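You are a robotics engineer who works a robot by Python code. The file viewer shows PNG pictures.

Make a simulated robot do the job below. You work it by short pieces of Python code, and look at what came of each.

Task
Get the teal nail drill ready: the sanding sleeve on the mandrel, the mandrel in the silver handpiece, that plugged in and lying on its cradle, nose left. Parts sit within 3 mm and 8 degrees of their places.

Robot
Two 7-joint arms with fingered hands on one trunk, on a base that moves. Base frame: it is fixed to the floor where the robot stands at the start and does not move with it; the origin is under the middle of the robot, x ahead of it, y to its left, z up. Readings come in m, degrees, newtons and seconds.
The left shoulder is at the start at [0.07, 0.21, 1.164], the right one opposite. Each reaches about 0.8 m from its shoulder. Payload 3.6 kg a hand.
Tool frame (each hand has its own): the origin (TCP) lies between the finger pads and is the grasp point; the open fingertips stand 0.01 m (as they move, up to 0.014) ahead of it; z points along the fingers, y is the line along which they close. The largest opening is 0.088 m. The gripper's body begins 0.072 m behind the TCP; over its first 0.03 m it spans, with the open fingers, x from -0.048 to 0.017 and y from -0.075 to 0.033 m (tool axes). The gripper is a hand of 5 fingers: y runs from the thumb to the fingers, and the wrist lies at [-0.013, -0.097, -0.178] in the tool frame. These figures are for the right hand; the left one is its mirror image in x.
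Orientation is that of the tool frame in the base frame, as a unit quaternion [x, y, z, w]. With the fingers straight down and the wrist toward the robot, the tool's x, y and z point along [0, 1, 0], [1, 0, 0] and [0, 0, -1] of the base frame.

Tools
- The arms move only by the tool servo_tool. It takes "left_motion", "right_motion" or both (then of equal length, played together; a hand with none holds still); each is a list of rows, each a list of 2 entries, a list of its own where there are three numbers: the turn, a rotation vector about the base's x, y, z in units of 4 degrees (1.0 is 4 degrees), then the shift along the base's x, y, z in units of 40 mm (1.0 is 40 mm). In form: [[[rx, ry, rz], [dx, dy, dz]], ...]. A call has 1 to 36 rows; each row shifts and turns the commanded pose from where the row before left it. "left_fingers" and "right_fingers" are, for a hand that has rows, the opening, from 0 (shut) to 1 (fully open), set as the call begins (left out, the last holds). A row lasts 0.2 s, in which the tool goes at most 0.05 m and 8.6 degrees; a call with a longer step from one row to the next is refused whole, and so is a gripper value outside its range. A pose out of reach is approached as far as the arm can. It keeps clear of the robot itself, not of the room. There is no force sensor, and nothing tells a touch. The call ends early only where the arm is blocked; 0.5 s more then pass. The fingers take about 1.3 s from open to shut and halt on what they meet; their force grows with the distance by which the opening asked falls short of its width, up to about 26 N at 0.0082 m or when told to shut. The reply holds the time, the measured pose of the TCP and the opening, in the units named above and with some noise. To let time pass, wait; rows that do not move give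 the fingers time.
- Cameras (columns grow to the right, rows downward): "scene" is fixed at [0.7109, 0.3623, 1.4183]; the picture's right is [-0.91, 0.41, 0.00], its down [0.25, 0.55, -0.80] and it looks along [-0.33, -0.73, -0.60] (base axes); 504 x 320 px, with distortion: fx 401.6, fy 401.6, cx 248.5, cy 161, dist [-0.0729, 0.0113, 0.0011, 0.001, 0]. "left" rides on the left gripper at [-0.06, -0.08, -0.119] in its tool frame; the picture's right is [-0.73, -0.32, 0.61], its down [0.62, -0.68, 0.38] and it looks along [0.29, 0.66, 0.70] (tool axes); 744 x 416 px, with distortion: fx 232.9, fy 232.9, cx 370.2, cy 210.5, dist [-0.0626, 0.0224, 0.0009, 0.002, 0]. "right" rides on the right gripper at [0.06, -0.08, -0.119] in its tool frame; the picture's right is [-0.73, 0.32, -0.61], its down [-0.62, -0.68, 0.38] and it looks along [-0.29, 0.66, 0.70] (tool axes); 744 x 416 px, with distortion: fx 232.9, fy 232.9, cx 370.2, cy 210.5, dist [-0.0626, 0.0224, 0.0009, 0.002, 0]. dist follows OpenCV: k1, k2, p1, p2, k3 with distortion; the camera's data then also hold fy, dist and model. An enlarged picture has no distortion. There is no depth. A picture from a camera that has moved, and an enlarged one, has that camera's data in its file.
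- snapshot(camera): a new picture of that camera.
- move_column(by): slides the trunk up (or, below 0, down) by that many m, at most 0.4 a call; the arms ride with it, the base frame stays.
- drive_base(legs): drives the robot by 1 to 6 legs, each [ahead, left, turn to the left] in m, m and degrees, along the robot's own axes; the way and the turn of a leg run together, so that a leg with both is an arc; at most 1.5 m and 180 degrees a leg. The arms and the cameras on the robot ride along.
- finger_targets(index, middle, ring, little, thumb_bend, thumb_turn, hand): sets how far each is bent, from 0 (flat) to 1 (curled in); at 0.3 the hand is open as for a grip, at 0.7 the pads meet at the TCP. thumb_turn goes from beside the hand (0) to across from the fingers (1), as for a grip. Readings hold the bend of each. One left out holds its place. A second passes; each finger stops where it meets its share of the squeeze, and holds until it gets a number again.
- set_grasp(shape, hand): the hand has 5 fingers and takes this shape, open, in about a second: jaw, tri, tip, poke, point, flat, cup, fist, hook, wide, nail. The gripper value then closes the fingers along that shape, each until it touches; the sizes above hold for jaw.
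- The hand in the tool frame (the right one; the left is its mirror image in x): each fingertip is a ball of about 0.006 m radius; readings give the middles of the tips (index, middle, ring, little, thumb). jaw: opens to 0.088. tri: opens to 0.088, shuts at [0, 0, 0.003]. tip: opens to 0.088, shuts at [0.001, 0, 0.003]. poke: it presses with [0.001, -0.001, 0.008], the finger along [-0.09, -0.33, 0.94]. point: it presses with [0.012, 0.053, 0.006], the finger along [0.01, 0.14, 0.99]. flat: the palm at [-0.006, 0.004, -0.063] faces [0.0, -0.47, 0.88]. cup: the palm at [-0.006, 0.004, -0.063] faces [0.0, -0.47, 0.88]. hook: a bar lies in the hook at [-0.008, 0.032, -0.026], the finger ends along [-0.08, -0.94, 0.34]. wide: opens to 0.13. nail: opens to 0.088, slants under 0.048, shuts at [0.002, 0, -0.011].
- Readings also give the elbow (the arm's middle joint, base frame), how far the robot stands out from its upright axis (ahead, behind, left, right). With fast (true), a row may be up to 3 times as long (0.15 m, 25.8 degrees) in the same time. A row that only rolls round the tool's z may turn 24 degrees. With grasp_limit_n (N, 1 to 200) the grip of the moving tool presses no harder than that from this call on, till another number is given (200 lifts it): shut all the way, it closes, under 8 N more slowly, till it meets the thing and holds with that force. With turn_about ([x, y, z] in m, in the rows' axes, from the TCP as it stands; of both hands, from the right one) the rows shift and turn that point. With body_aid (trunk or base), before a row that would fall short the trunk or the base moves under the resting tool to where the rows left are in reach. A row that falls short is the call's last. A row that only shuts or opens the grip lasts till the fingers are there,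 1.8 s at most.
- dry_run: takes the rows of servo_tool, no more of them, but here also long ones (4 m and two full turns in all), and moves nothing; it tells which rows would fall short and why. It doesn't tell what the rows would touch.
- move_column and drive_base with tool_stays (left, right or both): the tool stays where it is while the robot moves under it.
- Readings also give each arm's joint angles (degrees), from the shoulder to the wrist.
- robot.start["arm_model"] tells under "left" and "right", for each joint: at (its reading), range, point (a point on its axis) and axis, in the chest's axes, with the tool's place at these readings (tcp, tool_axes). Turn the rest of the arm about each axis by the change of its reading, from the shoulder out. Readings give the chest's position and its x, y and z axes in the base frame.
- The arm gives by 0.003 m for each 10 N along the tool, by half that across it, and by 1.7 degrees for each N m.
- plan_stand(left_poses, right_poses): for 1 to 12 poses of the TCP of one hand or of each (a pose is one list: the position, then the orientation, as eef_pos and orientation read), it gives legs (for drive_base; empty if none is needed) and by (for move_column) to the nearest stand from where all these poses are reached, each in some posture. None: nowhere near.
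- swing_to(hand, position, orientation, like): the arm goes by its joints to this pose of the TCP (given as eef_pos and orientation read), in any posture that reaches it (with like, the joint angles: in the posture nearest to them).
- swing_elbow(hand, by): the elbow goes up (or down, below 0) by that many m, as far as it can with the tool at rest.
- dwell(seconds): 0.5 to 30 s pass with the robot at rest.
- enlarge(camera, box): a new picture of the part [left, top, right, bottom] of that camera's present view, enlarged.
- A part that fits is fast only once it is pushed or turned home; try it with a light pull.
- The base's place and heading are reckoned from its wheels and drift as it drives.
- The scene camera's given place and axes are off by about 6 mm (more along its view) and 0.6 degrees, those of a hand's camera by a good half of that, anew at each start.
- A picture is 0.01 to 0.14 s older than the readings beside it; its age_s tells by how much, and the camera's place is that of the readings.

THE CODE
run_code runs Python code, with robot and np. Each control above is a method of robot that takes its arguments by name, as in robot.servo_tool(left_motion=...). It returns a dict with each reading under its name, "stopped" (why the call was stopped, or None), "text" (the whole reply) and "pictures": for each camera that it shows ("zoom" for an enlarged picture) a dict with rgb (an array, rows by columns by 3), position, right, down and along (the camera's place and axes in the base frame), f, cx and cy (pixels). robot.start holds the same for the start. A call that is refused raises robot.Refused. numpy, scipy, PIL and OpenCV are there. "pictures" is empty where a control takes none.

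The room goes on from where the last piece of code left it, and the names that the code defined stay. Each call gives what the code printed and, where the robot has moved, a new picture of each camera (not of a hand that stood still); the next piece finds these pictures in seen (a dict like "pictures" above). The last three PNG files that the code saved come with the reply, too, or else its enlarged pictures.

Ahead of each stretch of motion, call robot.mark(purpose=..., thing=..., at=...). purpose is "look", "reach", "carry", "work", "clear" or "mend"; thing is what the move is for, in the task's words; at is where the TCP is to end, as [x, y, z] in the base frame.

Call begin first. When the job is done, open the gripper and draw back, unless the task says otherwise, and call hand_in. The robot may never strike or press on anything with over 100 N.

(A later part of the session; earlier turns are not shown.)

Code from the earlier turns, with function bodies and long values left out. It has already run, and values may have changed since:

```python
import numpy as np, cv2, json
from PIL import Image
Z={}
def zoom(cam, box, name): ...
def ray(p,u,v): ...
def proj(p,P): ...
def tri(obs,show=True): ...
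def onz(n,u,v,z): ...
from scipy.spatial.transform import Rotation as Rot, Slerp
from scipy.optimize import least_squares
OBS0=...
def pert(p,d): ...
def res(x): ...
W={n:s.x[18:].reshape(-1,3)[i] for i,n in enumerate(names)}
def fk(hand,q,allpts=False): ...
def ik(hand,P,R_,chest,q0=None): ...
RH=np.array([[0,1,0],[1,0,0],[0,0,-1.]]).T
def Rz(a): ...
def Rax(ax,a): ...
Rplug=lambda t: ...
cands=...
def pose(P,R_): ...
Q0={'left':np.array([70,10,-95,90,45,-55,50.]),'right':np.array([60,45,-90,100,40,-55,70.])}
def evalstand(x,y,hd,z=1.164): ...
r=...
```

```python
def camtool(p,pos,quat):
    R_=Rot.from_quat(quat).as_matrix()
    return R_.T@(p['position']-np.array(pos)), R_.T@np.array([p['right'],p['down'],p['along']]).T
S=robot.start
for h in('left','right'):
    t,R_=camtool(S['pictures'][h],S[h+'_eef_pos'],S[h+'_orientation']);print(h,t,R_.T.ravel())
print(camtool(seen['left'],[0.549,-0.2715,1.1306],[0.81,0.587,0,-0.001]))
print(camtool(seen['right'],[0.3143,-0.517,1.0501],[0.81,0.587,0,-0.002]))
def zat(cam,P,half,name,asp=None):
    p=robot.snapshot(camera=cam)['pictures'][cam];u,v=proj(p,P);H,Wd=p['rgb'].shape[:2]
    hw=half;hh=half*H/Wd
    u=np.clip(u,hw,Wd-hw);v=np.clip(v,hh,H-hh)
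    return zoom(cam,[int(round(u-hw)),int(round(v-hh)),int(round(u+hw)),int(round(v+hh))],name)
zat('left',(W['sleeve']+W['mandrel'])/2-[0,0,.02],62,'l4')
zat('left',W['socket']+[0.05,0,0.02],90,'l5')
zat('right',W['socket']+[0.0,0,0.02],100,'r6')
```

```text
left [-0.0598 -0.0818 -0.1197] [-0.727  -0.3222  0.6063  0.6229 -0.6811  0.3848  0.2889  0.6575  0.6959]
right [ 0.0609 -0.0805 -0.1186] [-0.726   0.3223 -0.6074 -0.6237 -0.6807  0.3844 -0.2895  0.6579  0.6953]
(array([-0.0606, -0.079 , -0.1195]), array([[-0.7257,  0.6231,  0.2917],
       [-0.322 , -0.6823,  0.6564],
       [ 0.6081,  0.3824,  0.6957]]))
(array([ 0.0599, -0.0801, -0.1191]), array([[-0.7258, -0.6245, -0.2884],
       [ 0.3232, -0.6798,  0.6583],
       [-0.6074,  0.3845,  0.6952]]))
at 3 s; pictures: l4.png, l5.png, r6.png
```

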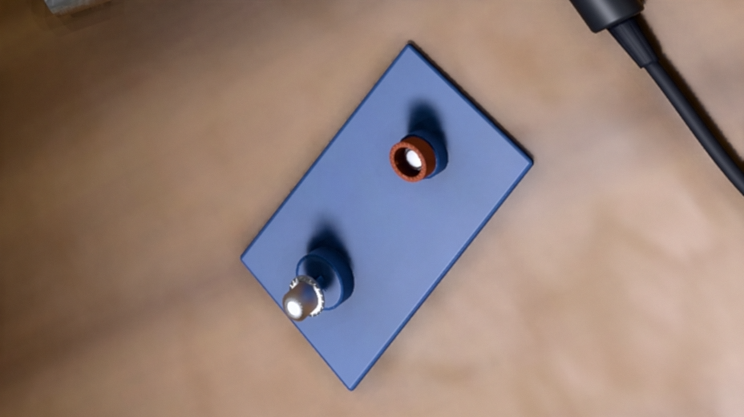

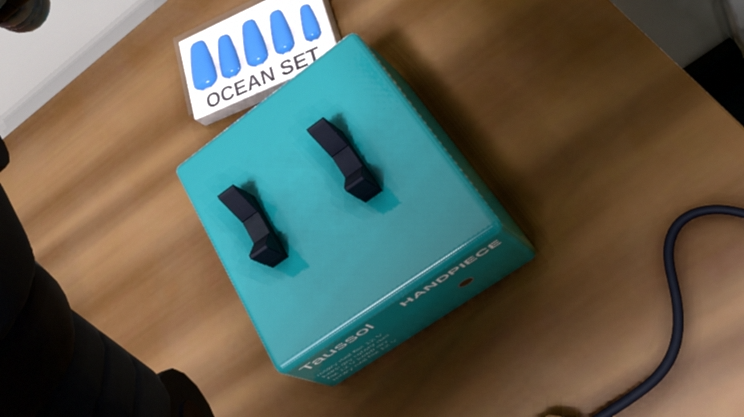

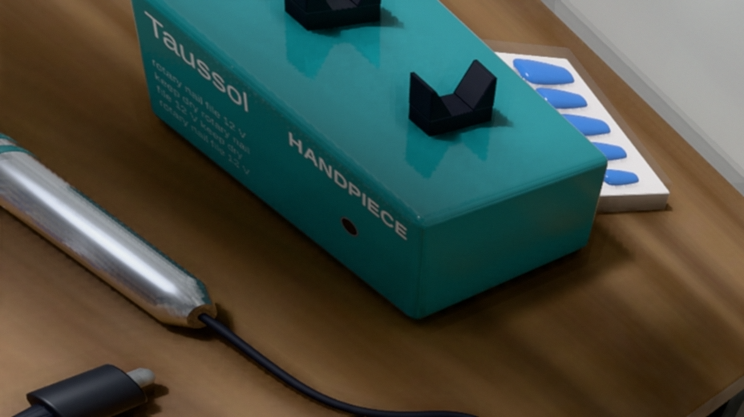

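```python
OB=[]  # (picture name, feature, u, v)
for n in OBS0:
    for c,u,v in OBS0[n]: OB.append((c,n,u,v))
OB+=[('l4','sleeve',409,161),('l4','mandrel',293,309),('l4','c1',410,41),('l4','c2',534,160),('l4','c3',352,390),('l4','c4',241,259),('l5','socket',466,283),('r6','socket',349,226)]
TC={'left':np.array([-0.06,-0.08,-0.119]),'right':np.array([0.06,-0.08,-0.119])}
def orth(M):
    u,_,vt=np.linalg.svd(M);return u@vt
RC={'left':orth(np.array([[-0.7259,-0.3226,0.6074],[0.6237,-0.6809,0.3840],[0.2897,0.6575,0.6955]]).T),'right':orth(np.array([[-0.7259,0.3226,-0.6074],[-0.6237,-0.6809,0.3840],[-0.2897,0.6575,0.6955]]).T)}
def toolof(p,h):
    R_=orth(np.array([p['right'],p['down'],p['along']]).T)@RC[h].T
    return p['position']-R_@TC[h],R_
def cur(h): return toolof(robot.snapshot(camera=h)['pictures'][h],h)
def prof(n):
    t=np.linspace(0,1,n+1);return 0.5*(t-np.sin(2*np.pi*t)/(2*np.pi))+0.5*(3*t*t-2*t**3) if n>3 else t
def path(P0,R0,way,n):
    # way: list of (P,R); a smooth spline through them, n rows
    from scipy.interpolate import PchipInterpolator
    Ps=[P0]+[w[0] for w in way];Rs=[R0]+[w[1] for w in way]
    d=[max(np.linalg.norm(Ps[i+1]-Ps[i])/0.05,Rot.from_matrix(Rs[i+1]@Rs[i].T).magnitude()/np.radians(8.6),1e-6) for i in range(len(way))]
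    s=np.r_[0,np.cumsum(d)];s/=s[-1];u=np.clip(prof(n),0,1)
    Pp=PchipInterpolator(s,np.array(Ps))(u) if len(way)>1 else P0+np.outer(u,Ps[1]-P0)
    Rr=Slerp(s,Rot.from_matrix(Rs))(u)
    return [[list(map(float,np.degrees((Rr[i+1]*Rr[i].inv()).as_rotvec())/4)),list(map(float,(Pp[i+1]-Pp[i])/0.04))] for i in range(n)]
def rowmax(rows): return max(np.linalg.norm(r[1])*0.04 for r in rows),max(np.linalg.norm(r[0])*4 for r in rows)
LAST={}
def show(r):
    LAST.update({k:v for k,v in r.items() if k!='pictures'})
    print('stopped',r['stopped'],'t',r['time'])
    for h in('left','right'):
        print(h,r[h+'_eef_pos'],r[h+'_orientation'],'gap',r[h+'_finger_gap'],'q',r[h+'_joint angles'],'\n   tips',r[h+'_fingertips'],r[h+'_bend'])
    print('chest',r['chest position'])
PL,RL=cur('left');PR,RR=cur('right');print(PL,PR)
RLs=Rz(-45)@RH
lm=path(PL,RL,[(np.array([0.486,-0.189,0.90]),RLs)],12)
rm=path(PR,RR,[(np.array([0.43,-0.37,0.96]),Rz(0)@RH)],12)
print(rowmax(lm),rowmax(rm))
print(robot.dry_run(left_motion=lm,right_motion=rm)['text'])
```

```text
[ 0.5497 -0.2721  1.1312] [ 0.3144 -0.5169  1.0502]
(np.float64(0.036379300576160095), np.float64(3.8647492446569074)) (np.float64(0.029766670344188978), np.float64(2.589375720521636))
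every row is in reach
left fingertips at the last pose, as now bent (base frame): [[0.519, -0.222, 0.898], [0.489, -0.18, 0.936], [0.496, -0.168, 0.944], [0.501, -0.161, 0.948], [0.45, -0.152, 0.899]]
right fingertips at the last pose, as now bent (base frame): [[0.478, -0.364, 0.959], [0.479, -0.378, 0.958], [0.479, -0.392, 0.961], [0.477, -0.405, 0.977], [0.379, -0.369, 0.96]]
at 3 s; pictures: scene
```

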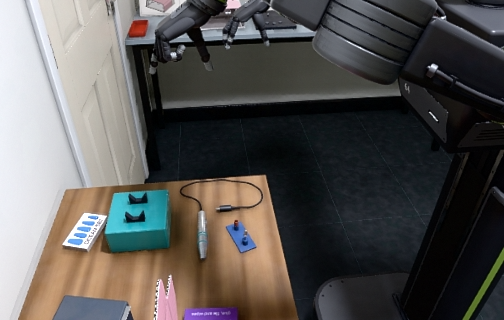

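```python
robot.mark(purpose='reach',thing='sanding sleeve',at=[0.486,-0.189,0.90])
r=robot.servo_tool(left_motion=lm,right_motion=rm,left_fingers=0.3);show(r)
print(cur('left'),cur('right'))
mid=(W['sleeve']+W['mandrel'])/2-[0,0,.015]
zat('left',mid,75,'l6');zat('right',mid,62,'r7');zat('scene',mid+[0,0,0.04],100,'s8')
```

```text
stopped None t 6.4
left [0.485, -0.1882, 0.9008] [0.924, 0.382, 0.001, 0.0] gap 0.0239 q [98.2, 30.9, -115.8, 118.0, 46.1, -54.0, 79.5] 
   tips [[-0.0002, 0.0192, 0.004], [0.0072, -0.0028, -0.0386], [0.0203, -0.0052, -0.046], [0.0304, -0.0068, -0.0526], [0.0, -0.0205, 0.0032]] [0.57, 0.93, 0.95, 0.96, 0.58, 1.0]
right [0.4299, -0.3686, 0.9593] [0.707, 0.707, -0.001, 0.0] gap 0.0876 q [-47.8, 136.0, 33.4, 126.8, 55.4, -36.7, 79.8] 
   tips [[0.0044, 0.0488, 0.002], [-0.0089, 0.0497, 0.0038], [-0.023, 0.05, 0.0002], [-0.0353, 0.0486, -0.0164], [0.0001, -0.0494, 0.001]] [0.3, 0.3, 0.3, 0.3, 0.3, 0.97]
chest [0.0285, -0.0648, 1.1645]
(array([ 0.4854, -0.1878,  0.9   ]), array([[ 0.7097,  0.7045,  0.0016],
       [ 0.7045, -0.7097, -0.0005],
       [ 0.0008,  0.0015, -1.    ]])) (array([ 0.4287, -0.3687,  0.9592]), array([[-0.0002,  1.    , -0.0044],
       [ 1.    ,  0.0001, -0.0012],
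       [-0.0012, -0.0044, -1.    ]]))
at 6 s; pictures: scene, right, left, l6.png, r7.png, s8.png
```

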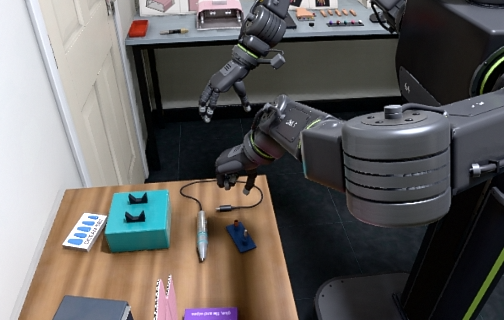

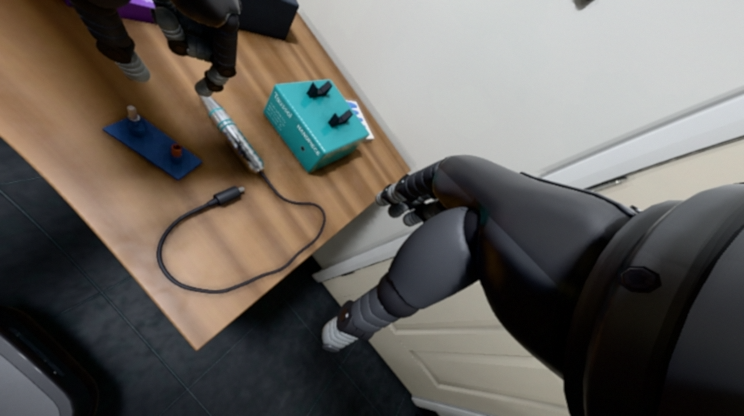

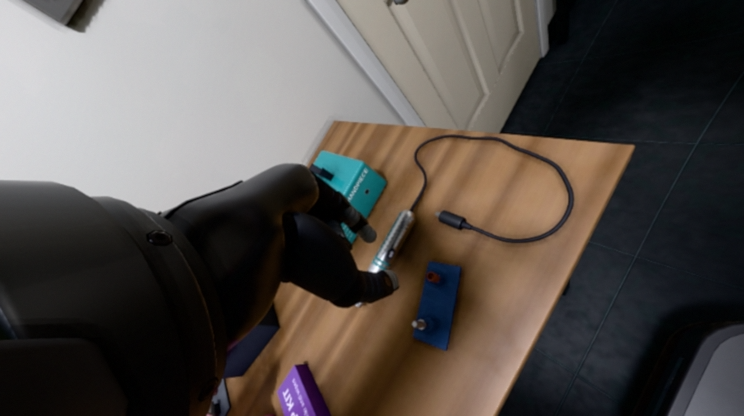

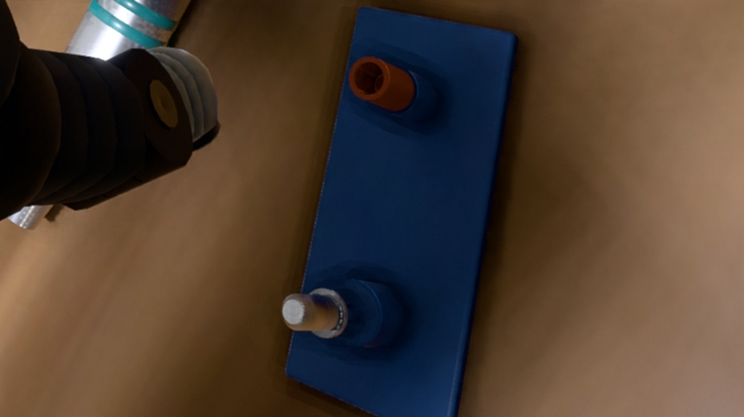

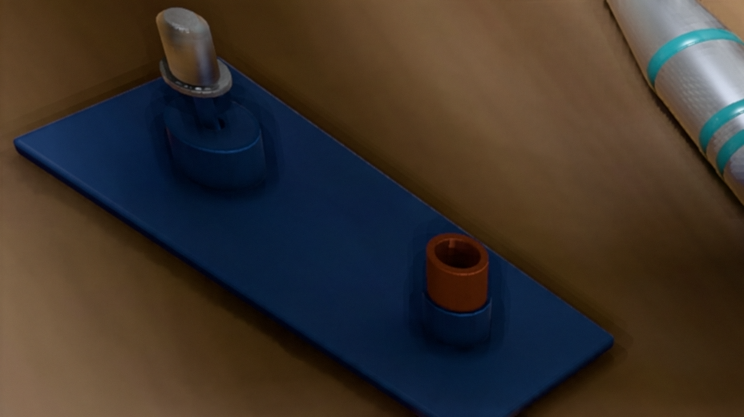

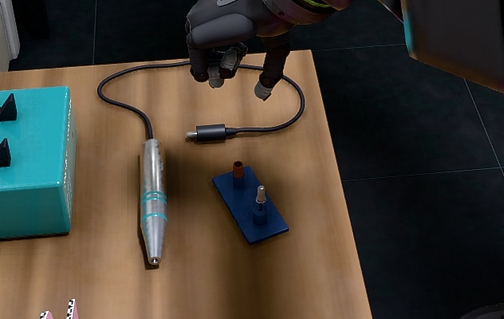

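```python
def view(name,gain=1.0,gamma=1.0,pts=None,crop=None,scale=1,out=None):
    im=Z[name]['rgb'].astype(float)/255;im=np.clip(im*gain,0,1)**gamma;im=(im*255).astype(np.uint8)
    ox=oy=0
    if crop is not None: im=im[crop[1]:crop[3],crop[0]:crop[2]];ox,oy=crop[:2]
    if scale!=1: im=cv2.resize(im,None,fx=scale,fy=scale,interpolation=cv2.INTER_CUBIC)
    im=np.ascontiguousarray(im)
    if pts is not None:
        for u,v in pts: cv2.circle(im,(int(round(((u-ox+.5)*scale-.5)*16)),int(round(((v-oy+.5)*scale-.5)*16))),12,(0,255,0),-1,cv2.LINE_AA,4)
    Image.fromarray(im).save((out or name+'v')+'.png')
zat('left',W['socket']+[-0.05,0,0.0],75,'l7');zat('right',W['socket']+[-0.03,0,0.0],70,'r8');zat('right',np.array([0.486,-0.189,0.895]),80,'r9')
view('l7',1,.7);view('r8',1,.7);view('r9',1,.6)
```

```text
at 6 s; pictures: l7v.png, r8v.png, r9v.png
```

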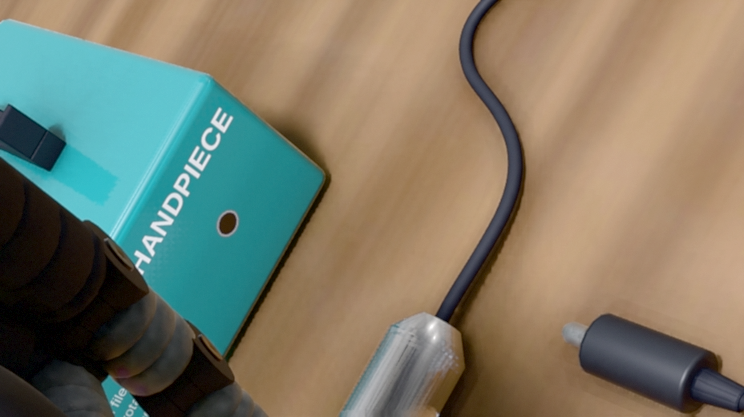

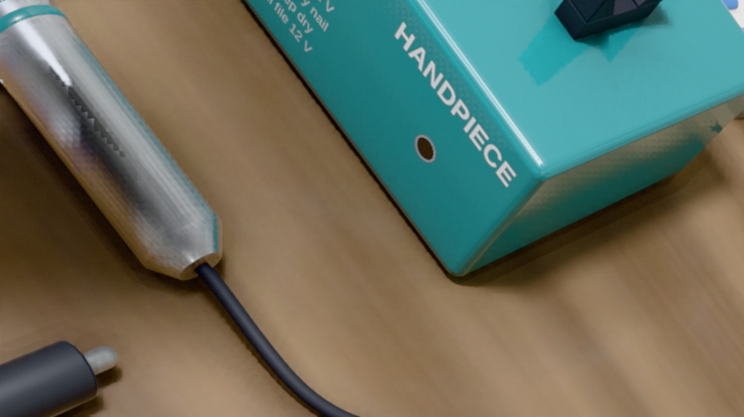

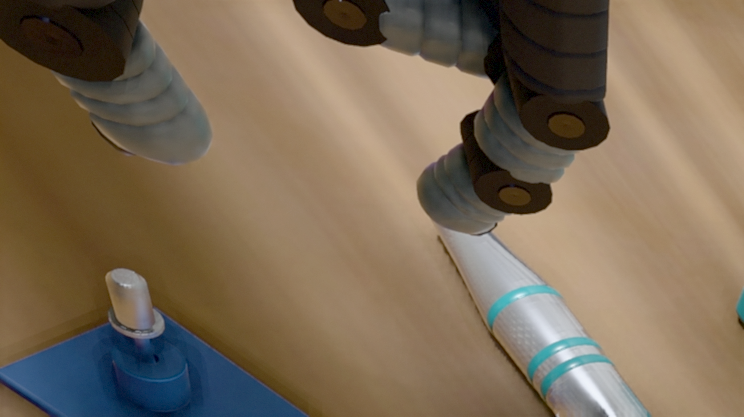

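```python
OB+=[('l6','sleeve',367,78),('l6','mandrel',294,311),('l6','c1',359,8),('l6','c2',516,33),('l6','c4',286,375),
('r7','sleeve',457,251),('r7','mandrel',178,17),('r7','c1',613,340),('r7','c3',15,140),
('l7','socket',227,223),('l7','b2',209,76),('l7','tail',443,317),('r8','socket',425,149),('r8','b2',541,176),('r8','tail',202,268),('r8','ptip',117,355),('l7','ptip',565,331),('r9','mandrel',122,276),('r6','tail',202,318),('r6','b2',421,221),('r6','ptip',154,375),
('l5','b1',281,371),('l5','b2',500,226),('l5','b3',355,34),('l5','b4',177,170),('l5','cr1',255,226),('l5','cr2',345,160)]
CAMOF=lambda n:{'s':'scene','l':'left','r':'right'}[n[0]]
FIRST={'s1','s2','s3','s4','s5','s6','s7','r1','r2','r3','r4','r5','l1','l2','l3'}
def shotkey(n): return (n[0],)+tuple(np.round(Z[n]['position'],4))+tuple(np.round(Z[n]['along'],4))
CAL={'s':np.zeros(6),'l':np.zeros(6),'r':np.zeros(6)};SH={};ODO=np.zeros(3)
def corr(p,c,cal=None,sh=None,odo=None):
    cal=CAL[c] if cal is None else cal
    q=dict(p);M=orth(np.array([p['right'],p['down'],p['along']]).T);pos=np.array(p['position'])
    if c=='s':
        pos=pos+cal[:3];M=Rot.from_rotvec(cal[3:]).as_matrix()@M
    else:
        h=CAMOF(c);P,R_=toolof(p,h)
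        if sh is not None: P=P+sh[:3];R_=Rot.from_rotvec(sh[3:]).as_matrix()@R_
        if odo is not None: Ro=Rot.from_rotvec([0,0,odo[2]]).as_matrix();P=Ro@P+[odo[0],odo[1],0];R_=Ro@R_
        pos=P+R_@(TC[h]+cal[:3]);M=R_@Rot.from_rotvec(cal[3:]).as_matrix()@RC[h]
    q['position']=pos;q['right'],q['down'],q['along']=M.T
    return q
SIG={'sleeve':1.0,'mandrel':1.0,'socket':1.0}
def BA(verbose=True):
    global ODO
    feats=sorted({o[1] for o in OB});pics=sorted({o[0] for o in OB});shots=sorted({shotkey(n) for n in pics if n[0]!='s'})
    si={n:(shots.index(shotkey(n)) if n[0]!='s' else None) for n in pics}
    for f in feats:
        if f not in W: W[f]=tri([(corr(Z[o[0]],o[0][0]),o[2],o[3]) for o in OB if o[1]==f],False)
    x0=np.r_[CAL['s'],CAL['l'],CAL['r'],ODO,np.array([SH.get(k,np.zeros(6)) for k in shots]).ravel(),np.array([W[f] for f in feats]).ravel()]
    def un(x): return {'s':x[:6],'l':x[6:12],'r':x[12:18]},x[18:21],x[21:21+6*len(shots)].reshape(-1,6),x[21+6*len(shots):].reshape(-1,3)
    def f(x):
        cal,odo,sh,P=un(x)
        cp={n:corr(Z[n],n[0],cal[n[0]],None if n[0]=='s' else sh[si[n]],odo if n in FIRST else None) for n in pics}
        r=[(proj(cp[n],P[feats.index(ft)])-[u,v])/SIG.get(ft,2.5) for n,ft,u,v in OB]
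        return np.r_[np.ravel(r),cal['s'][:3]/.005,cal['s'][3:]/np.radians(.5),cal['l'][:3]/.002,cal['l'][3:]/np.radians(.25),cal['r'][:3]/.002,cal['r'][3:]/np.radians(.25),odo/[.004,.004,.008],(sh/np.r_[[.0006]*3,[np.radians(.12)]*3]).ravel()]
    s=least_squares(f,x0,x_scale=.001,loss='soft_l1',f_scale=2,max_nfev=30)
    cal,ODO,sh,P=un(s.x);CAL.update(cal)
    for k,v in zip(shots,sh):SH[k]=v
    for k,v in zip(feats,P):W[k]=v
    sd=np.sqrt(np.diag(np.linalg.inv(s.jac.T@s.jac)))
    if verbose:
        print('cost',s.cost,'n',len(s.fun));print({k:np.r_[v[:3]*1000,np.degrees(v[3:])].round(2) for k,v in CAL.items()},ODO);print('sd',(sd[:18]*1000).round(2))
        for k,v in zip(shots,sh):print(k[:4],np.r_[v[:3]*1000,np.degrees(v[3:])].round(2))
        for i,k in enumerate(feats):print(k,W[k],(sd[21+6*len(shots)+3*i:][:3]*1000).round(2))
        rr=s.fun[:2*len(OB)].reshape(-1,2)
        print([(o[0],o[1],r_.round(1)) for o,r_ in zip(OB,rr) if np.abs(r_).max()>2])
def cz(n): return corr(Z[n],n[0],None,SH.get(shotkey(n)),ODO if n in FIRST else None)
BA()
```

```text
cost 35.57447761852781 n 243
{'s': array([-1.59,  2.6 ,  1.45,  0.23, -0.14,  0.13]), 'l': array([-1.88, -1.99, -3.68, -0.12,  0.05,  0.05]), 'r': array([-1.41,  3.79,  4.31,  0.09, -0.39,  0.16])} [-0.0008  0.0002  0.002 ]
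sd [3.77 3.29 3.54 4.55 4.83 4.27 1.48 1.44 2.29 2.78 2.68 3.01 1.62 1.63 2.33 3.47 3.58 3.15]
('l', np.float64(0.3863), np.float64(-0.1732), np.float64(1.0188)) [-0.31  0.01  0.24 -0.02  0.04 -0.01]
('l', np.float64(0.4552), np.float64(-0.3047), np.float64(1.2502)) [-0.05  0.19  0.08  0.04 -0.01 -0.04]
('l', np.float64(0.4834), np.float64(-0.0959), np.float64(1.2504)) [ 0.17 -0.11 -0.07  0.02 -0.04  0.04]
('r', np.float64(0.2571), np.float64(-0.4355), np.float64(1.1696)) [ 0.   -0.11 -0.12 -0.02  0.03 -0.04]
('r', np.float64(0.3368), np.float64(-0.2828), np.float64(1.1692)) [-0.19  0.11 -0.08 -0.01  0.06  0.02]
('r', np.float64(0.3492), np.float64(-0.3086), np.float64(1.0785)) [ 0.42 -0.13 -0.07 -0.03 -0.05 -0.02]
b1 [ 0.6336 -0.1996  0.8412] [1.84 1.65 3.03]
b2 [ 0.5981 -0.3105  0.8406] [1.72 1.67 2.68]
b3 [ 0.7094 -0.346   0.8407] [2.11 2.04 3.1 ]
b4 [ 0.7449 -0.235   0.8415] [2.08 1.88 3.01]
b5 [ 0.6343 -0.2     0.783 ] [1.86 1.74 3.16]
c1 [ 0.5055 -0.2076  0.7832] [1.54 1.48 2.82]
c2 [ 0.4701 -0.2084  0.7833] [1.51 1.48 2.89]
c3 [ 0.4686 -0.129   0.7836] [1.5  1.42 2.84]
c4 [ 0.5037 -0.1281  0.7839] [1.54 1.41 2.86]
cr1 [ 0.6825 -0.2423  0.8503] [1.89 1.76 2.92]
cr2 [ 0.6659 -0.2937  0.8508] [1.9  1.81 2.94]
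mandrel [ 0.485  -0.1456  0.8234] [1.46 1.36 2.65]
nose [ 0.5812 -0.1362  0.7922] [1.73 1.61 3.08]
pback [ 0.4751 -0.2523  0.7887] [1.59 1.69 3.24]
pfront [ 0.499  -0.2602  0.789 ] [1.62 1.73 3.27]
prel [ 0.4652 -0.2493  0.788 ] [1.57 1.66 3.22]
ptip [ 0.5082 -0.2637  0.7873] [1.59 1.58 2.8 ]
sleeve [ 0.4873 -0.1902  0.8094] [1.48 1.41 2.67]
socket [ 0.6055 -0.2819  0.8107] [1.67 1.64 2.69]
tail [ 0.5395 -0.2633  0.7926] [1.63 1.59 2.8 ]
[('s2', 'b1', array([-3.3, -1.8]))]
at 6 s; pictures: none, as the robot has not moved
```

```python
def sphere_outline(p,C,rad,n=40):
    d=C-p['position'];D=np.linalg.norm(d);d/=D;a=np.cross(d,[0.1,0.2,1]);a/=np.linalg.norm(a);b=np.cross(d,a)
    return [proj(p,C+rad*(np.cos(t)*a+np.sin(t)*b)) for t in np.linspace(0,2*np.pi,n,endpoint=False)]
def lpose(n,h='left'):
    P,R_=toolof(Z[n],h);sh=SH.get(shotkey(n),np.zeros(6));return P+sh[:3],Rot.from_rotvec(sh[3:]).as_matrix()@R_
P,R_=lpose('l6');tips=np.array(LAST['left_fingertips'])[[0,4]];TW=P+tips@R_.T
zat('left',P,62,'l8');zat('scene',P,42,'s9')
for n in('l8','r9','s9'): view(n,1,.55,sum([sphere_outline(cz(n),c,.006) for c in TW],[]))
```

```text
at 6 s; pictures: l8v.png, r9v.png, s9v.png
```

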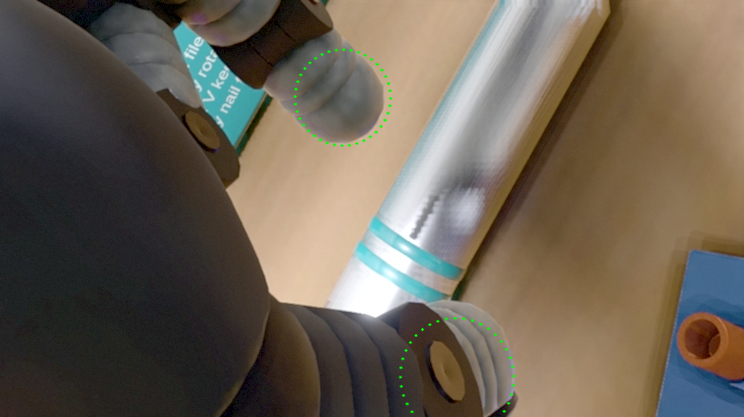

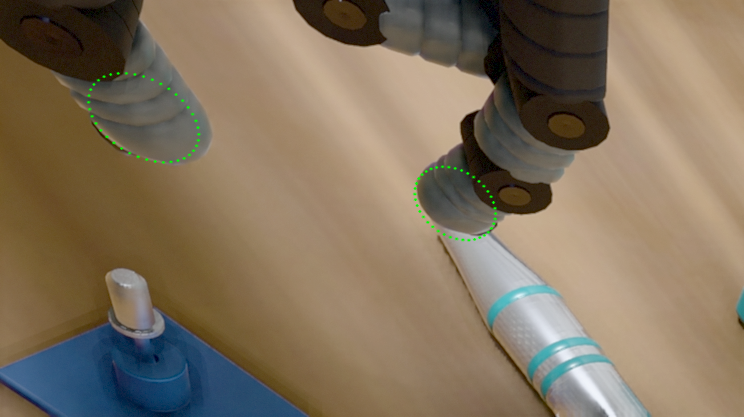

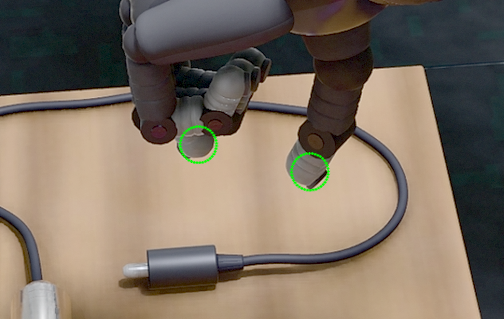

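```python
def circ(p,C,rad,ax=np.array([0,0,1.]),n=36):
    ax=np.array(ax,float);ax/=np.linalg.norm(ax);a=np.cross(ax,[0.3,0.5,0.1]);a/=np.linalg.norm(a);b=np.cross(ax,a)
    return [proj(p,C+rad*(np.cos(t)*a+np.sin(t)*b)) for t in np.linspace(0,2*np.pi,n,endpoint=False)]
def standpts(p):
    S_,M_=W['sleeve'],W['mandrel']
    return circ(p,S_,.0045)+circ(p,S_,.0034)+circ(p,S_-[0,0,.013],.0045)+circ(p,M_-[0,0,.002],.0032)+circ(p,M_-[0,0,.0145],.005)+circ(p,M_-[0,0,.027],.006)
view('s1',1,.8,standpts(cz('s1')),crop=(160,50,320,240),scale=4)
view('r7',1,.55,standpts(cz('r7')),crop=(120,0,540,360),scale=2)
view('l6',1,.55,standpts(cz('l6')),crop=(260,30,460,370),scale=2.5)
```

```text
at 6 s; pictures: s1v.png, r7v.png, l6v.png
```

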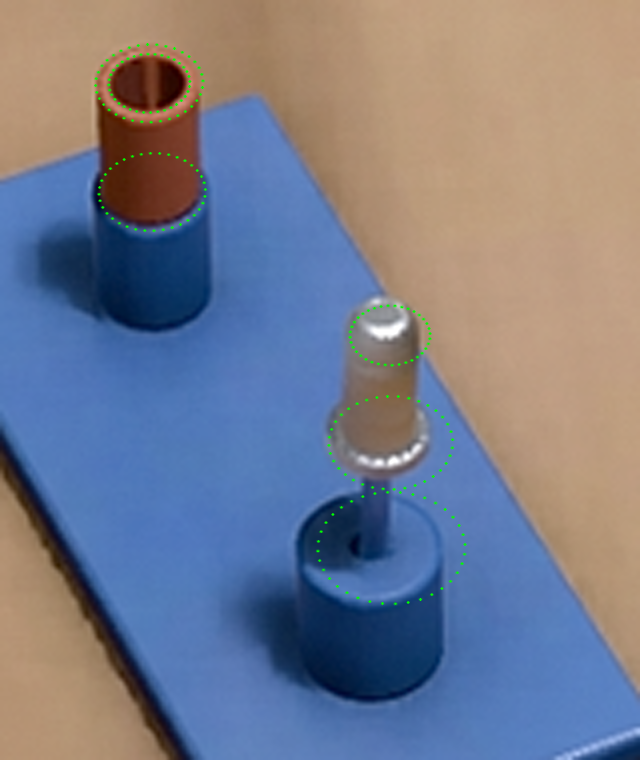

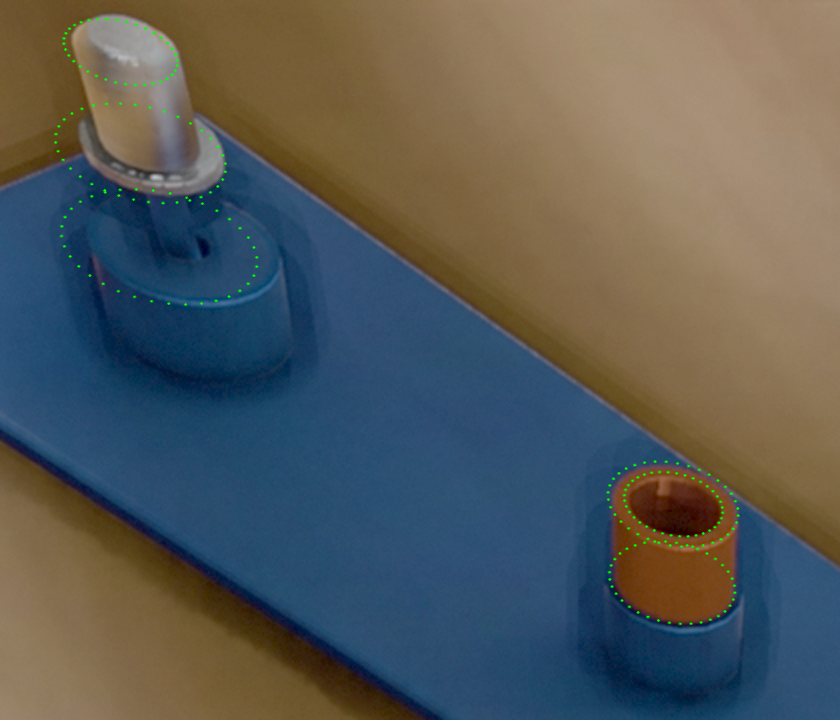

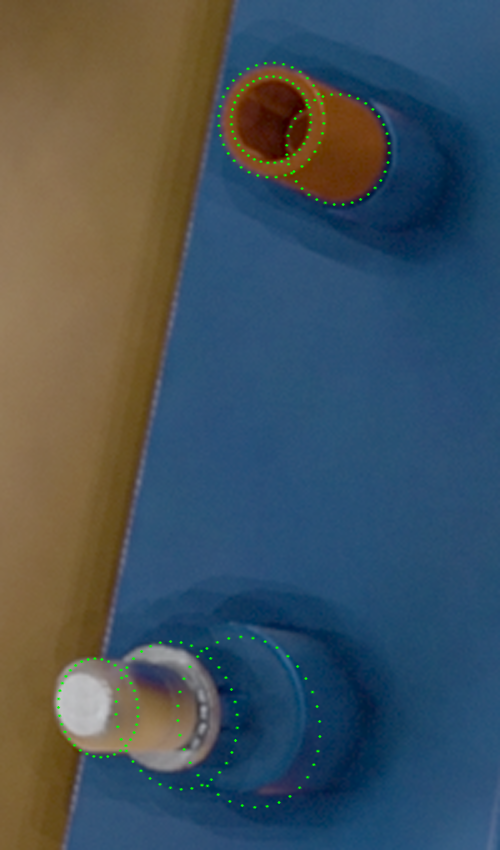

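```python
def T(obs): return tri([(cz(n),u,v) for n,u,v in obs])
FL=T([('s1',254.2,159.7),('r7',196,75),('l6',327,313)])
HO=T([('s1',252.2,186.2),('r7',213.5,123),('l6',350,312)])
MT=T([('s1',255.7,128.5),('r7',178,17),('l6',293.7,311)])
ax=(MT-FL)/np.linalg.norm(MT-FL);print(ax,np.degrees(np.arccos(ax[2])),np.linalg.norm(MT-FL))
ST=W['sleeve'];print(ST)
CMD={'left':(np.array([0.486,-0.189,0.90]),RLs),'right':(np.array([0.43,-0.37,0.96]),RH.copy())}
P,R_=lpose('l6');print(P)
CMD['left']=((P+np.array(LAST['left_eef_pos'])+[0.4857,-0.1885,0.8998])/3,RLs)
def go(n,left=None,right=None,**kw):
    a={}
    for h,way in(('left',left),('right',right)):
        if way is not None:
            way=[(np.array(w[0],float),w[1]) for w in way]
            a[h+'_motion']=path(*CMD[h],way,n);print(h,'max row',np.round(rowmax(a[h+'_motion']),4))
    r=robot.servo_tool(**a,**kw)
    for h,way in(('left',left),('right',right)):
        if way is not None: CMD[h]=(np.array(way[-1][0],float),way[-1][1])
    show(r);return r
tgt=ST+[0,0,-0.001]
robot.mark(purpose='reach',thing='sanding sleeve',at=list(map(float,tgt)))
r=go(7,left=[(tgt,RLs)])
print(cur('left')[0])
zat('left',ST,62,'l9');zat('right',ST+[0,0.015,0],62,'r10');zat('scene',ST+[0,0.01,0],42,'s10')
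for n in('l9','r10','s10'): view(n,1,.55)
```

```text
[ 0.4857 -0.1459  0.8091] res mm [np.float64(0.2), np.float64(0.0), np.float64(0.2)]
[ 0.4866 -0.1463  0.7965] res mm [np.float64(0.1), np.float64(0.3), np.float64(0.3)]
[ 0.4851 -0.1458  0.8234] res mm [np.float64(0.3), np.float64(0.2), np.float64(0.1)]
[-0.045   0.0081  0.999 ] 2.6196590742664863 0.014411925510169243
[ 0.4873 -0.1902  0.8094]
[ 0.4851 -0.1878  0.9002]
left max row [0.0227 0.    ]
stopped None t 8.6
left [0.4862, -0.1893, 0.8103] [0.924, 0.382, 0.001, 0.0] gap 0.0239 q [85.3, 27.8, -119.1, 109.5, 31.5, -50.3, 84.3] 
   tips [[-0.0002, 0.0192, 0.004], [0.0072, -0.0028, -0.0386], [0.0203, -0.0052, -0.046], [0.0304, -0.0068, -0.0526], [0.0, -0.0205, 0.0032]] [0.57, 0.93, 0.95, 0.96, 0.58, 1.0]
right [0.4306, -0.3692, 0.9609] [0.707, 0.707, 0.0, 0.001] gap 0.0876 q [-48.1, 135.9, 33.5, 126.9, 55.0, -36.8, 80.1] 
   tips [[0.0044, 0.0488, 0.002], [-0.0089, 0.0497, 0.0038], [-0.023, 0.05, 0.0002], [-0.0353, 0.0486, -0.0164], [0.0001, -0.0494, 0.001]] [0.3, 0.3, 0.3, 0.3, 0.3, 0.97]
chest [0.0287, -0.0631, 1.167]
[ 0.485  -0.1886  0.808 ]
at 9 s; pictures: scene, left, l9v.png, r10v.png, s10v.png
```

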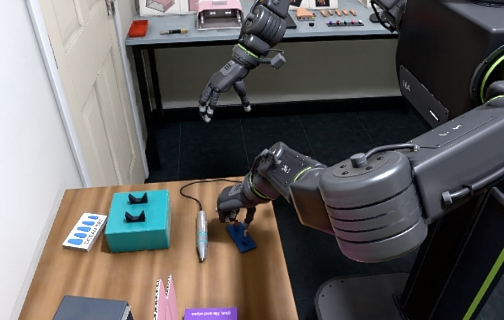

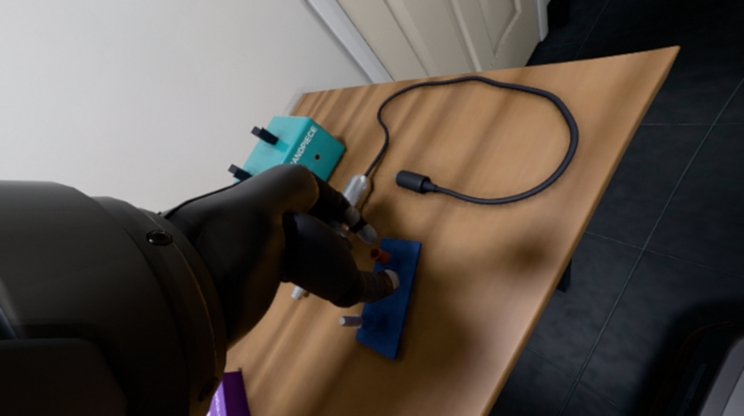

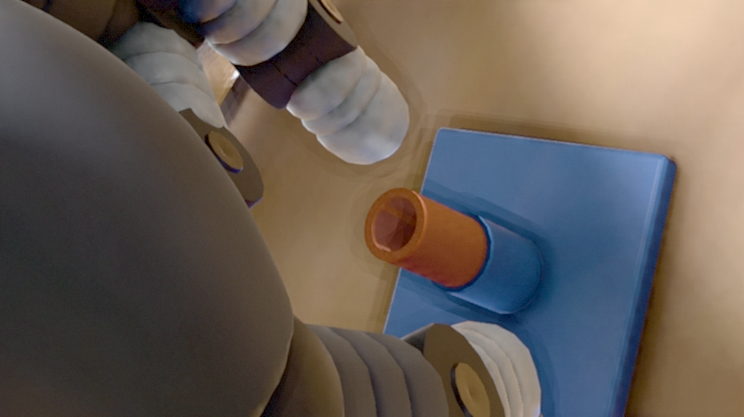

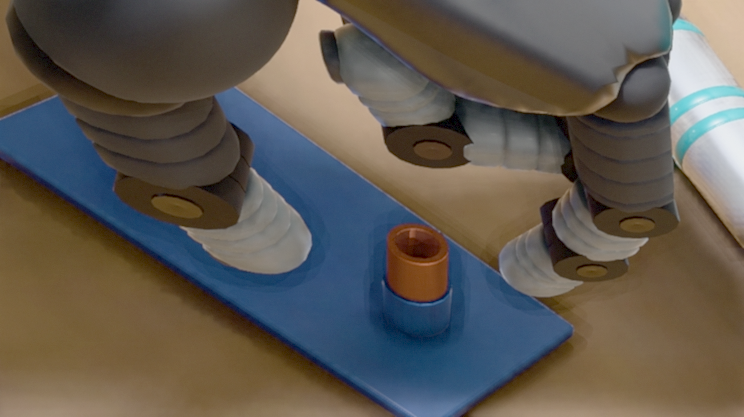

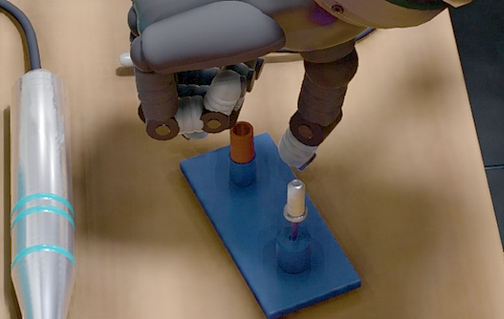

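```python
OB+=[('l9','sleeve',395,222),('l9','c1',440,129),('l9','c2',672,158),('r10','sleeve',417,242),('r10','c1',572,328)]
zat('left',W['socket']+[-0.04,0,0.0],75,'l10');zat('left',MT+[0,0,-0.015],62,'l11');zat('right',W['socket']+[-0.03,0,0.0],70,'r11')
for n in('l10','l11','r11'): view(n,1,.7)
```

```text
at 9 s; pictures: l10v.png, l11v.png, r11v.png
```

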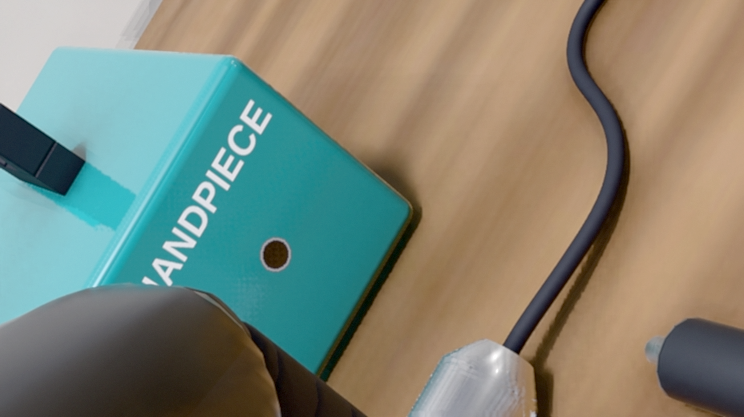

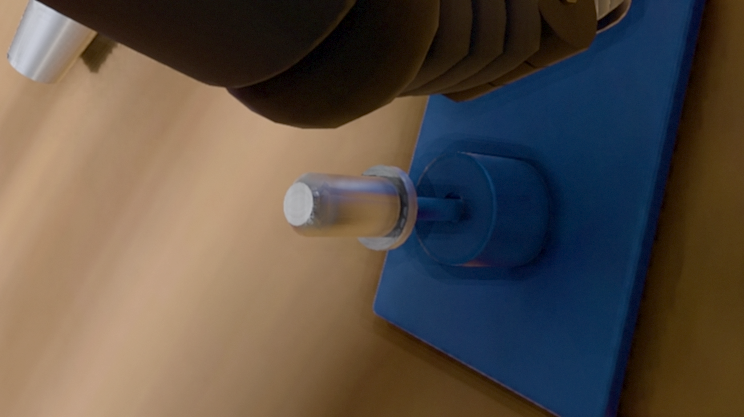

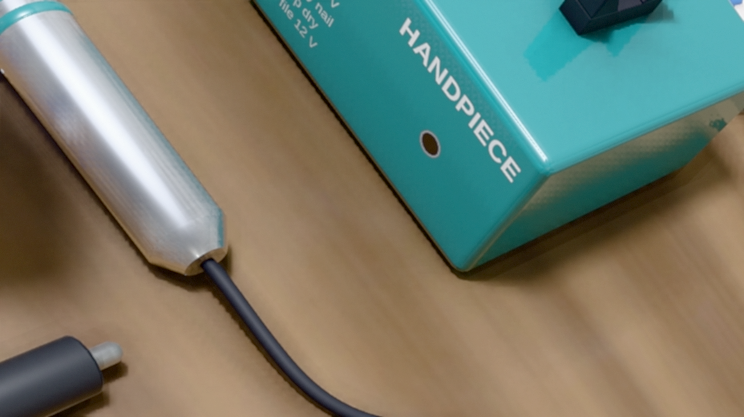

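```python
OB+=[('l10','socket',275.5,254.5),('l10','b2',236,60),('l10','b3',57,48),('l10','tail',510,350),('l10','ptip',648,349),('l11','mandrel',298.5,204),('l11','c4',376,311),('l11','nose',29,72),
('r11','socket',430,144),('r11','b2',547,172),('r11','tail',208,264),('r11','ptip',122,351)]
def BA2():
    import inspect
    BA()
BA()
P,R_=lpose('l9');print('TCP',P,'sleeve top in tool',R_.T@(W['sleeve']-P))
tips=np.array(LAST['left_fingertips'])[[0,4]];TW=P+tips@R_.T
for n in('l9','r10','s10'): view(n,1,.55,sum([sphere_outline(cz(n),c,.006) for c in TW],[])+circ(cz(n),W['sleeve'],.00425))
```

```text
cost 45.22546002650013 n 289
{'s': array([-1.56,  3.43,  2.15,  0.29, -0.17,  0.14]), 'l': array([-0.94, -1.53, -3.87, -0.09, -0.01,  0.07]), 'r': array([-1.25,  3.76,  4.94,  0.11, -0.34,  0.16])} [-0.0009 -0.0001  0.0025]
sd [3.73 3.16 3.55 4.44 4.54 4.05 1.34 1.31 2.41 2.45 2.39 2.97 1.51 1.51 2.46 3.27 3.18 3.08]
('l', np.float64(0.3859), np.float64(-0.1741), np.float64(0.9269)) [ 0.71 -0.27  0.39 -0.05  0.   -0.04]
('l', np.float64(0.3863), np.float64(-0.1732), np.float64(1.0188)) [-1.02  0.25 -0.08 -0.    0.07  0.  ]
('l', np.float64(0.4552), np.float64(-0.3047), np.float64(1.2502)) [-0.14  0.15  0.1   0.03  0.01 -0.02]
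('l', np.float64(0.4834), np.float64(-0.0959), np.float64(1.2504)) [ 0.16 -0.05 -0.14  0.06 -0.05  0.04]
('r', np.float64(0.2571), np.float64(-0.4355), np.float64(1.1696)) [ 0.03 -0.23 -0.14 -0.05  0.03 -0.06]
('r', np.float64(0.3368), np.float64(-0.2828), np.float64(1.1692)) [-0.18  0.04  0.17  0.    0.03  0.01]
('r', np.float64(0.3492), np.float64(-0.3086), np.float64(1.0785)) [ 0.43 -0.28  0.14 -0.02 -0.07 -0.03]
('r', np.float64(0.3494), np.float64(-0.309), np.float64(1.0803)) [-0.08  0.34 -0.49  0.    0.06  0.04]
b1 [ 0.6341 -0.1991  0.8405] [1.69 1.53 2.97]
b2 [ 0.5987 -0.3104  0.8395] [1.56 1.5  2.61]
b3 [ 0.7096 -0.3454  0.8408] [1.87 1.79 2.76]
b4 [ 0.7455 -0.2346  0.8408] [1.88 1.76 2.96]
b5 [ 0.6348 -0.1994  0.7822] [1.7  1.61 3.05]
c1 [ 0.5057 -0.2071  0.7825] [1.4  1.33 2.65]
c2 [ 0.4702 -0.2079  0.7819] [1.39 1.33 2.69]
c3 [ 0.4688 -0.1284  0.7829] [1.37 1.31 2.69]
c4 [ 0.5039 -0.1276  0.7828] [1.4  1.28 2.66]
cr1 [ 0.683  -0.2419  0.8495] [1.72 1.63 2.87]
cr2 [ 0.6664 -0.2934  0.85  ] [1.74 1.67 2.91]
mandrel [ 0.4852 -0.1451  0.8228] [1.34 1.25 2.55]
nose [ 0.5814 -0.135   0.7912] [1.58 1.37 2.69]
pback [ 0.4753 -0.2519  0.7878] [1.48 1.54 3.14]
pfront [ 0.4992 -0.2599  0.7881] [1.5  1.58 3.18]
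prel [ 0.4654 -0.2489  0.7872] [1.46 1.52 3.11]
ptip [ 0.5087 -0.2633  0.7864] [1.45 1.39 2.66]
sleeve [ 0.4875 -0.1897  0.8085] [1.35 1.28 2.57]
socket [ 0.606  -0.2816  0.8098] [1.51 1.47 2.61]
tail [ 0.54   -0.2628  0.7913] [1.49 1.41 2.66]
[('s2', 'b1', array([-3.3, -1.8]))]
TCP [ 0.4857 -0.1889  0.8084] sleeve top in tool [ 0.0007  0.0019 -0.0001]
at 9 s; pictures: l9v.png, r10v.png, s10v.png
```

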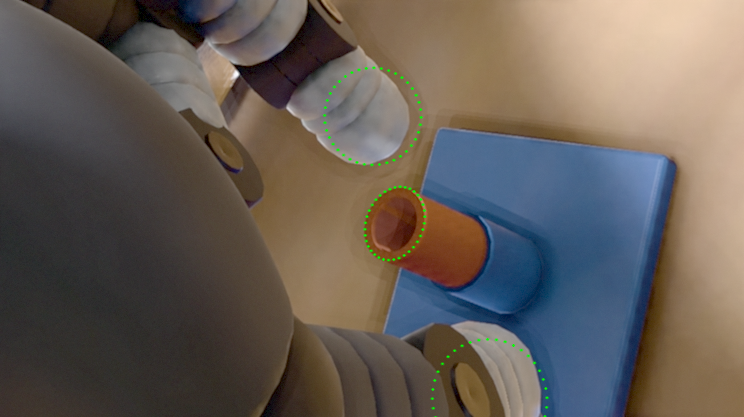

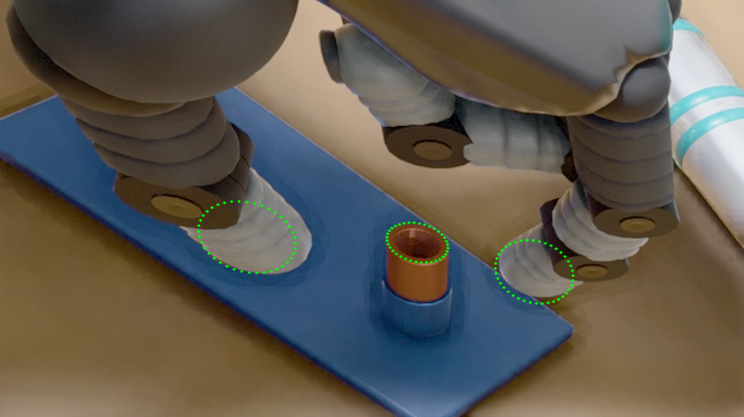

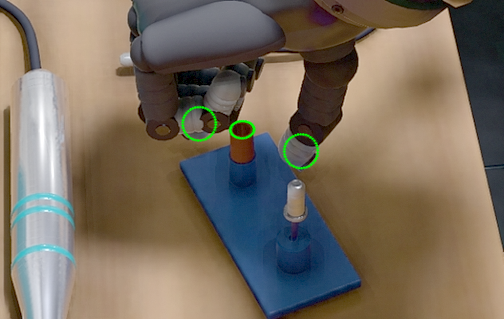

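```python
d=RLs@np.array([0.0003,0.0015,0.0015])
robot.mark(purpose='reach',thing='sanding sleeve',at=list(map(float,CMD['left'][0]+d)))
r=go(1,left=[(CMD['left'][0]+d,RLs)])
r=robot.servo_tool(left_motion=[[[0,0,0],[0,0,0]]],left_fingers=0.0,grasp_limit_n=7);show(r)
ST=W['sleeve']
def three(P,k,off=np.zeros(3),g=.55):
    zat('left',P,62,'l%d'%k);zat('right',P+off,62,'r%d'%k);zat('scene',P+off,42,'s%d'%k)
    for c in 'lrs': view('%s%d'%(c,k),1,g)
three(ST,12,np.array([0,0.012,0]))
```

```text
left max row [0.0021 0.    ]
stopped None t 9.1
left [0.4864, -0.1903, 0.8071] [0.924, 0.382, 0.0, 0.0] gap 0.0239 q [85.1, 27.5, -119.0, 108.8, 31.6, -49.9, 84.1] 
   tips [[-0.0002, 0.0192, 0.004], [0.0072, -0.0028, -0.0386], [0.0203, -0.0052, -0.046], [0.0304, -0.0068, -0.0526], [0.0, -0.0205, 0.0032]] [0.57, 0.93, 0.95, 0.96, 0.58, 1.0]
right [0.4307, -0.3692, 0.9608] [0.707, 0.707, -0.001, 0.0] gap 0.0876 q [-48.1, 135.9, 33.5, 126.9, 55.0, -36.8, 80.1] 
   tips [[0.0044, 0.0488, 0.002], [-0.0089, 0.0497, 0.0038], [-0.023, 0.05, 0.0002], [-0.0353, 0.0486, -0.0164], [0.0001, -0.0494, 0.001]] [0.3, 0.3, 0.3, 0.3, 0.3, 0.97]
chest [0.0288, -0.0632, 1.167]
stopped None t 10.8
left [0.4862, -0.1903, 0.8071] [0.924, 0.382, 0.0, -0.001] gap 0.0024 q [85.1, 27.5, -119.0, 108.8, 31.5, -49.9, 84.1] 
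   tips [[-0.0013, 0.0014, 0.0025], [0.0069, -0.0031, -0.0433], [0.0208, -0.0064, -0.0496], [0.0296, -0.0074, -0.054], [-0.0002, -0.0078, 0.0011]] [0.71, 0.96, 0.97, 0.98, 0.67, 1.0]
right [0.4306, -0.3692, 0.9609] [0.707, 0.707, 0.0, 0.001] gap 0.0876 q [-48.1, 135.9, 33.5, 126.9, 55.0, -36.8, 80.1] 
   tips [[0.0044, 0.0488, 0.002], [-0.0089, 0.0497, 0.0038], [-0.023, 0.05, 0.0002], [-0.0353, 0.0486, -0.0164], [0.0001, -0.0494, 0.001]] [0.3, 0.3, 0.3, 0.3, 0.3, 0.97]
chest [0.0287, -0.0632, 1.167]
at 11 s; pictures: scene, left, l12v.png, r12v.png, s12v.png
```

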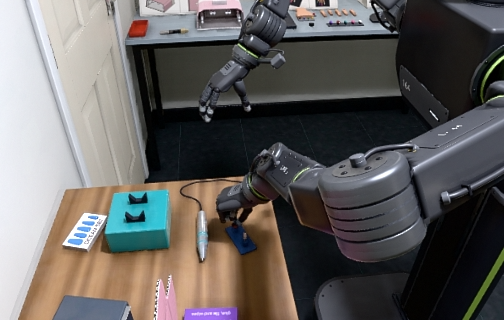

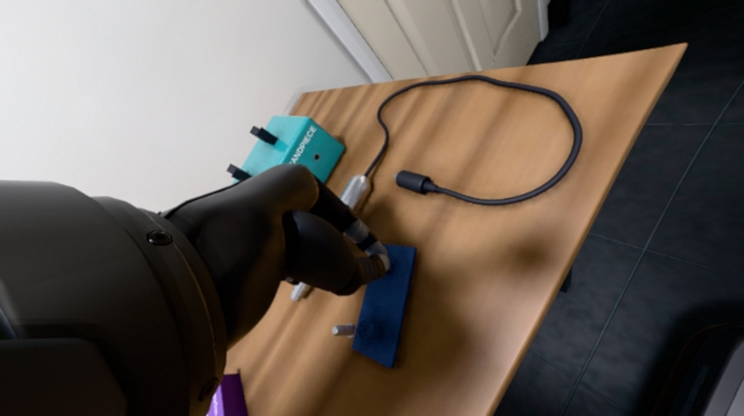

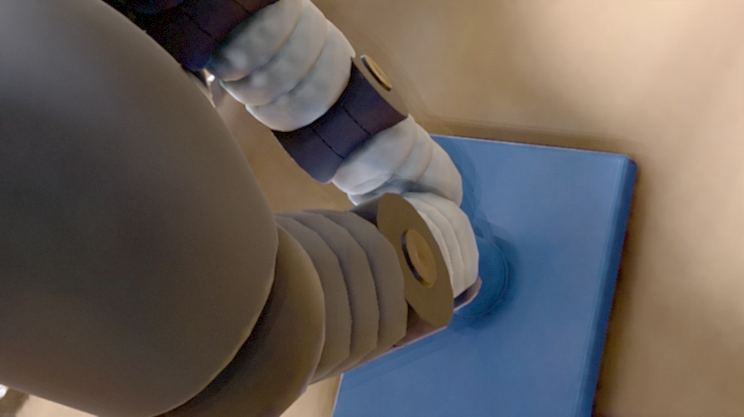

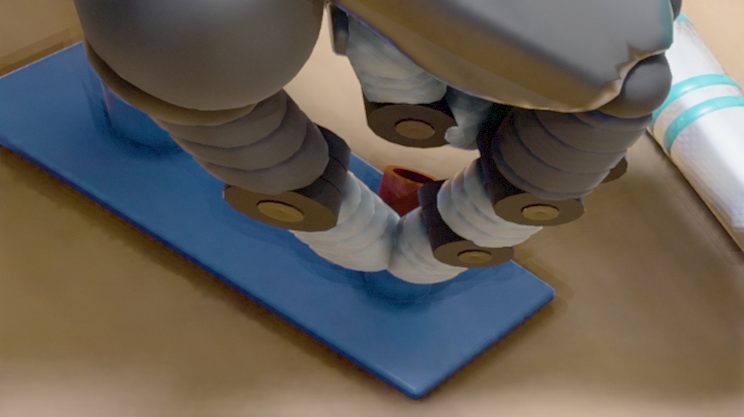

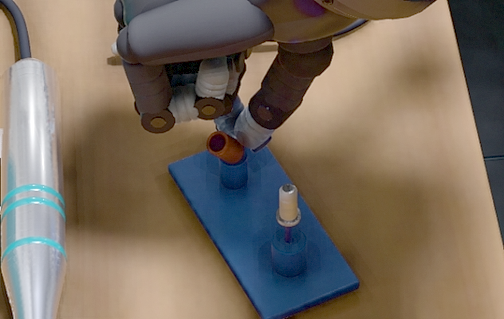

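```python
zat('right',W['socket']+[-0.03,0,0.0],70,'r13');zat('left',W['socket']+[-0.04,0,0.0],75,'l13')
view('s12',1,.55,crop=(180,90,320,290),scale=5)
view('r13',1,.7);view('l13',1,.7)
```

```text
at 11 s; pictures: s12v.png, r13v.png, l13v.png
```

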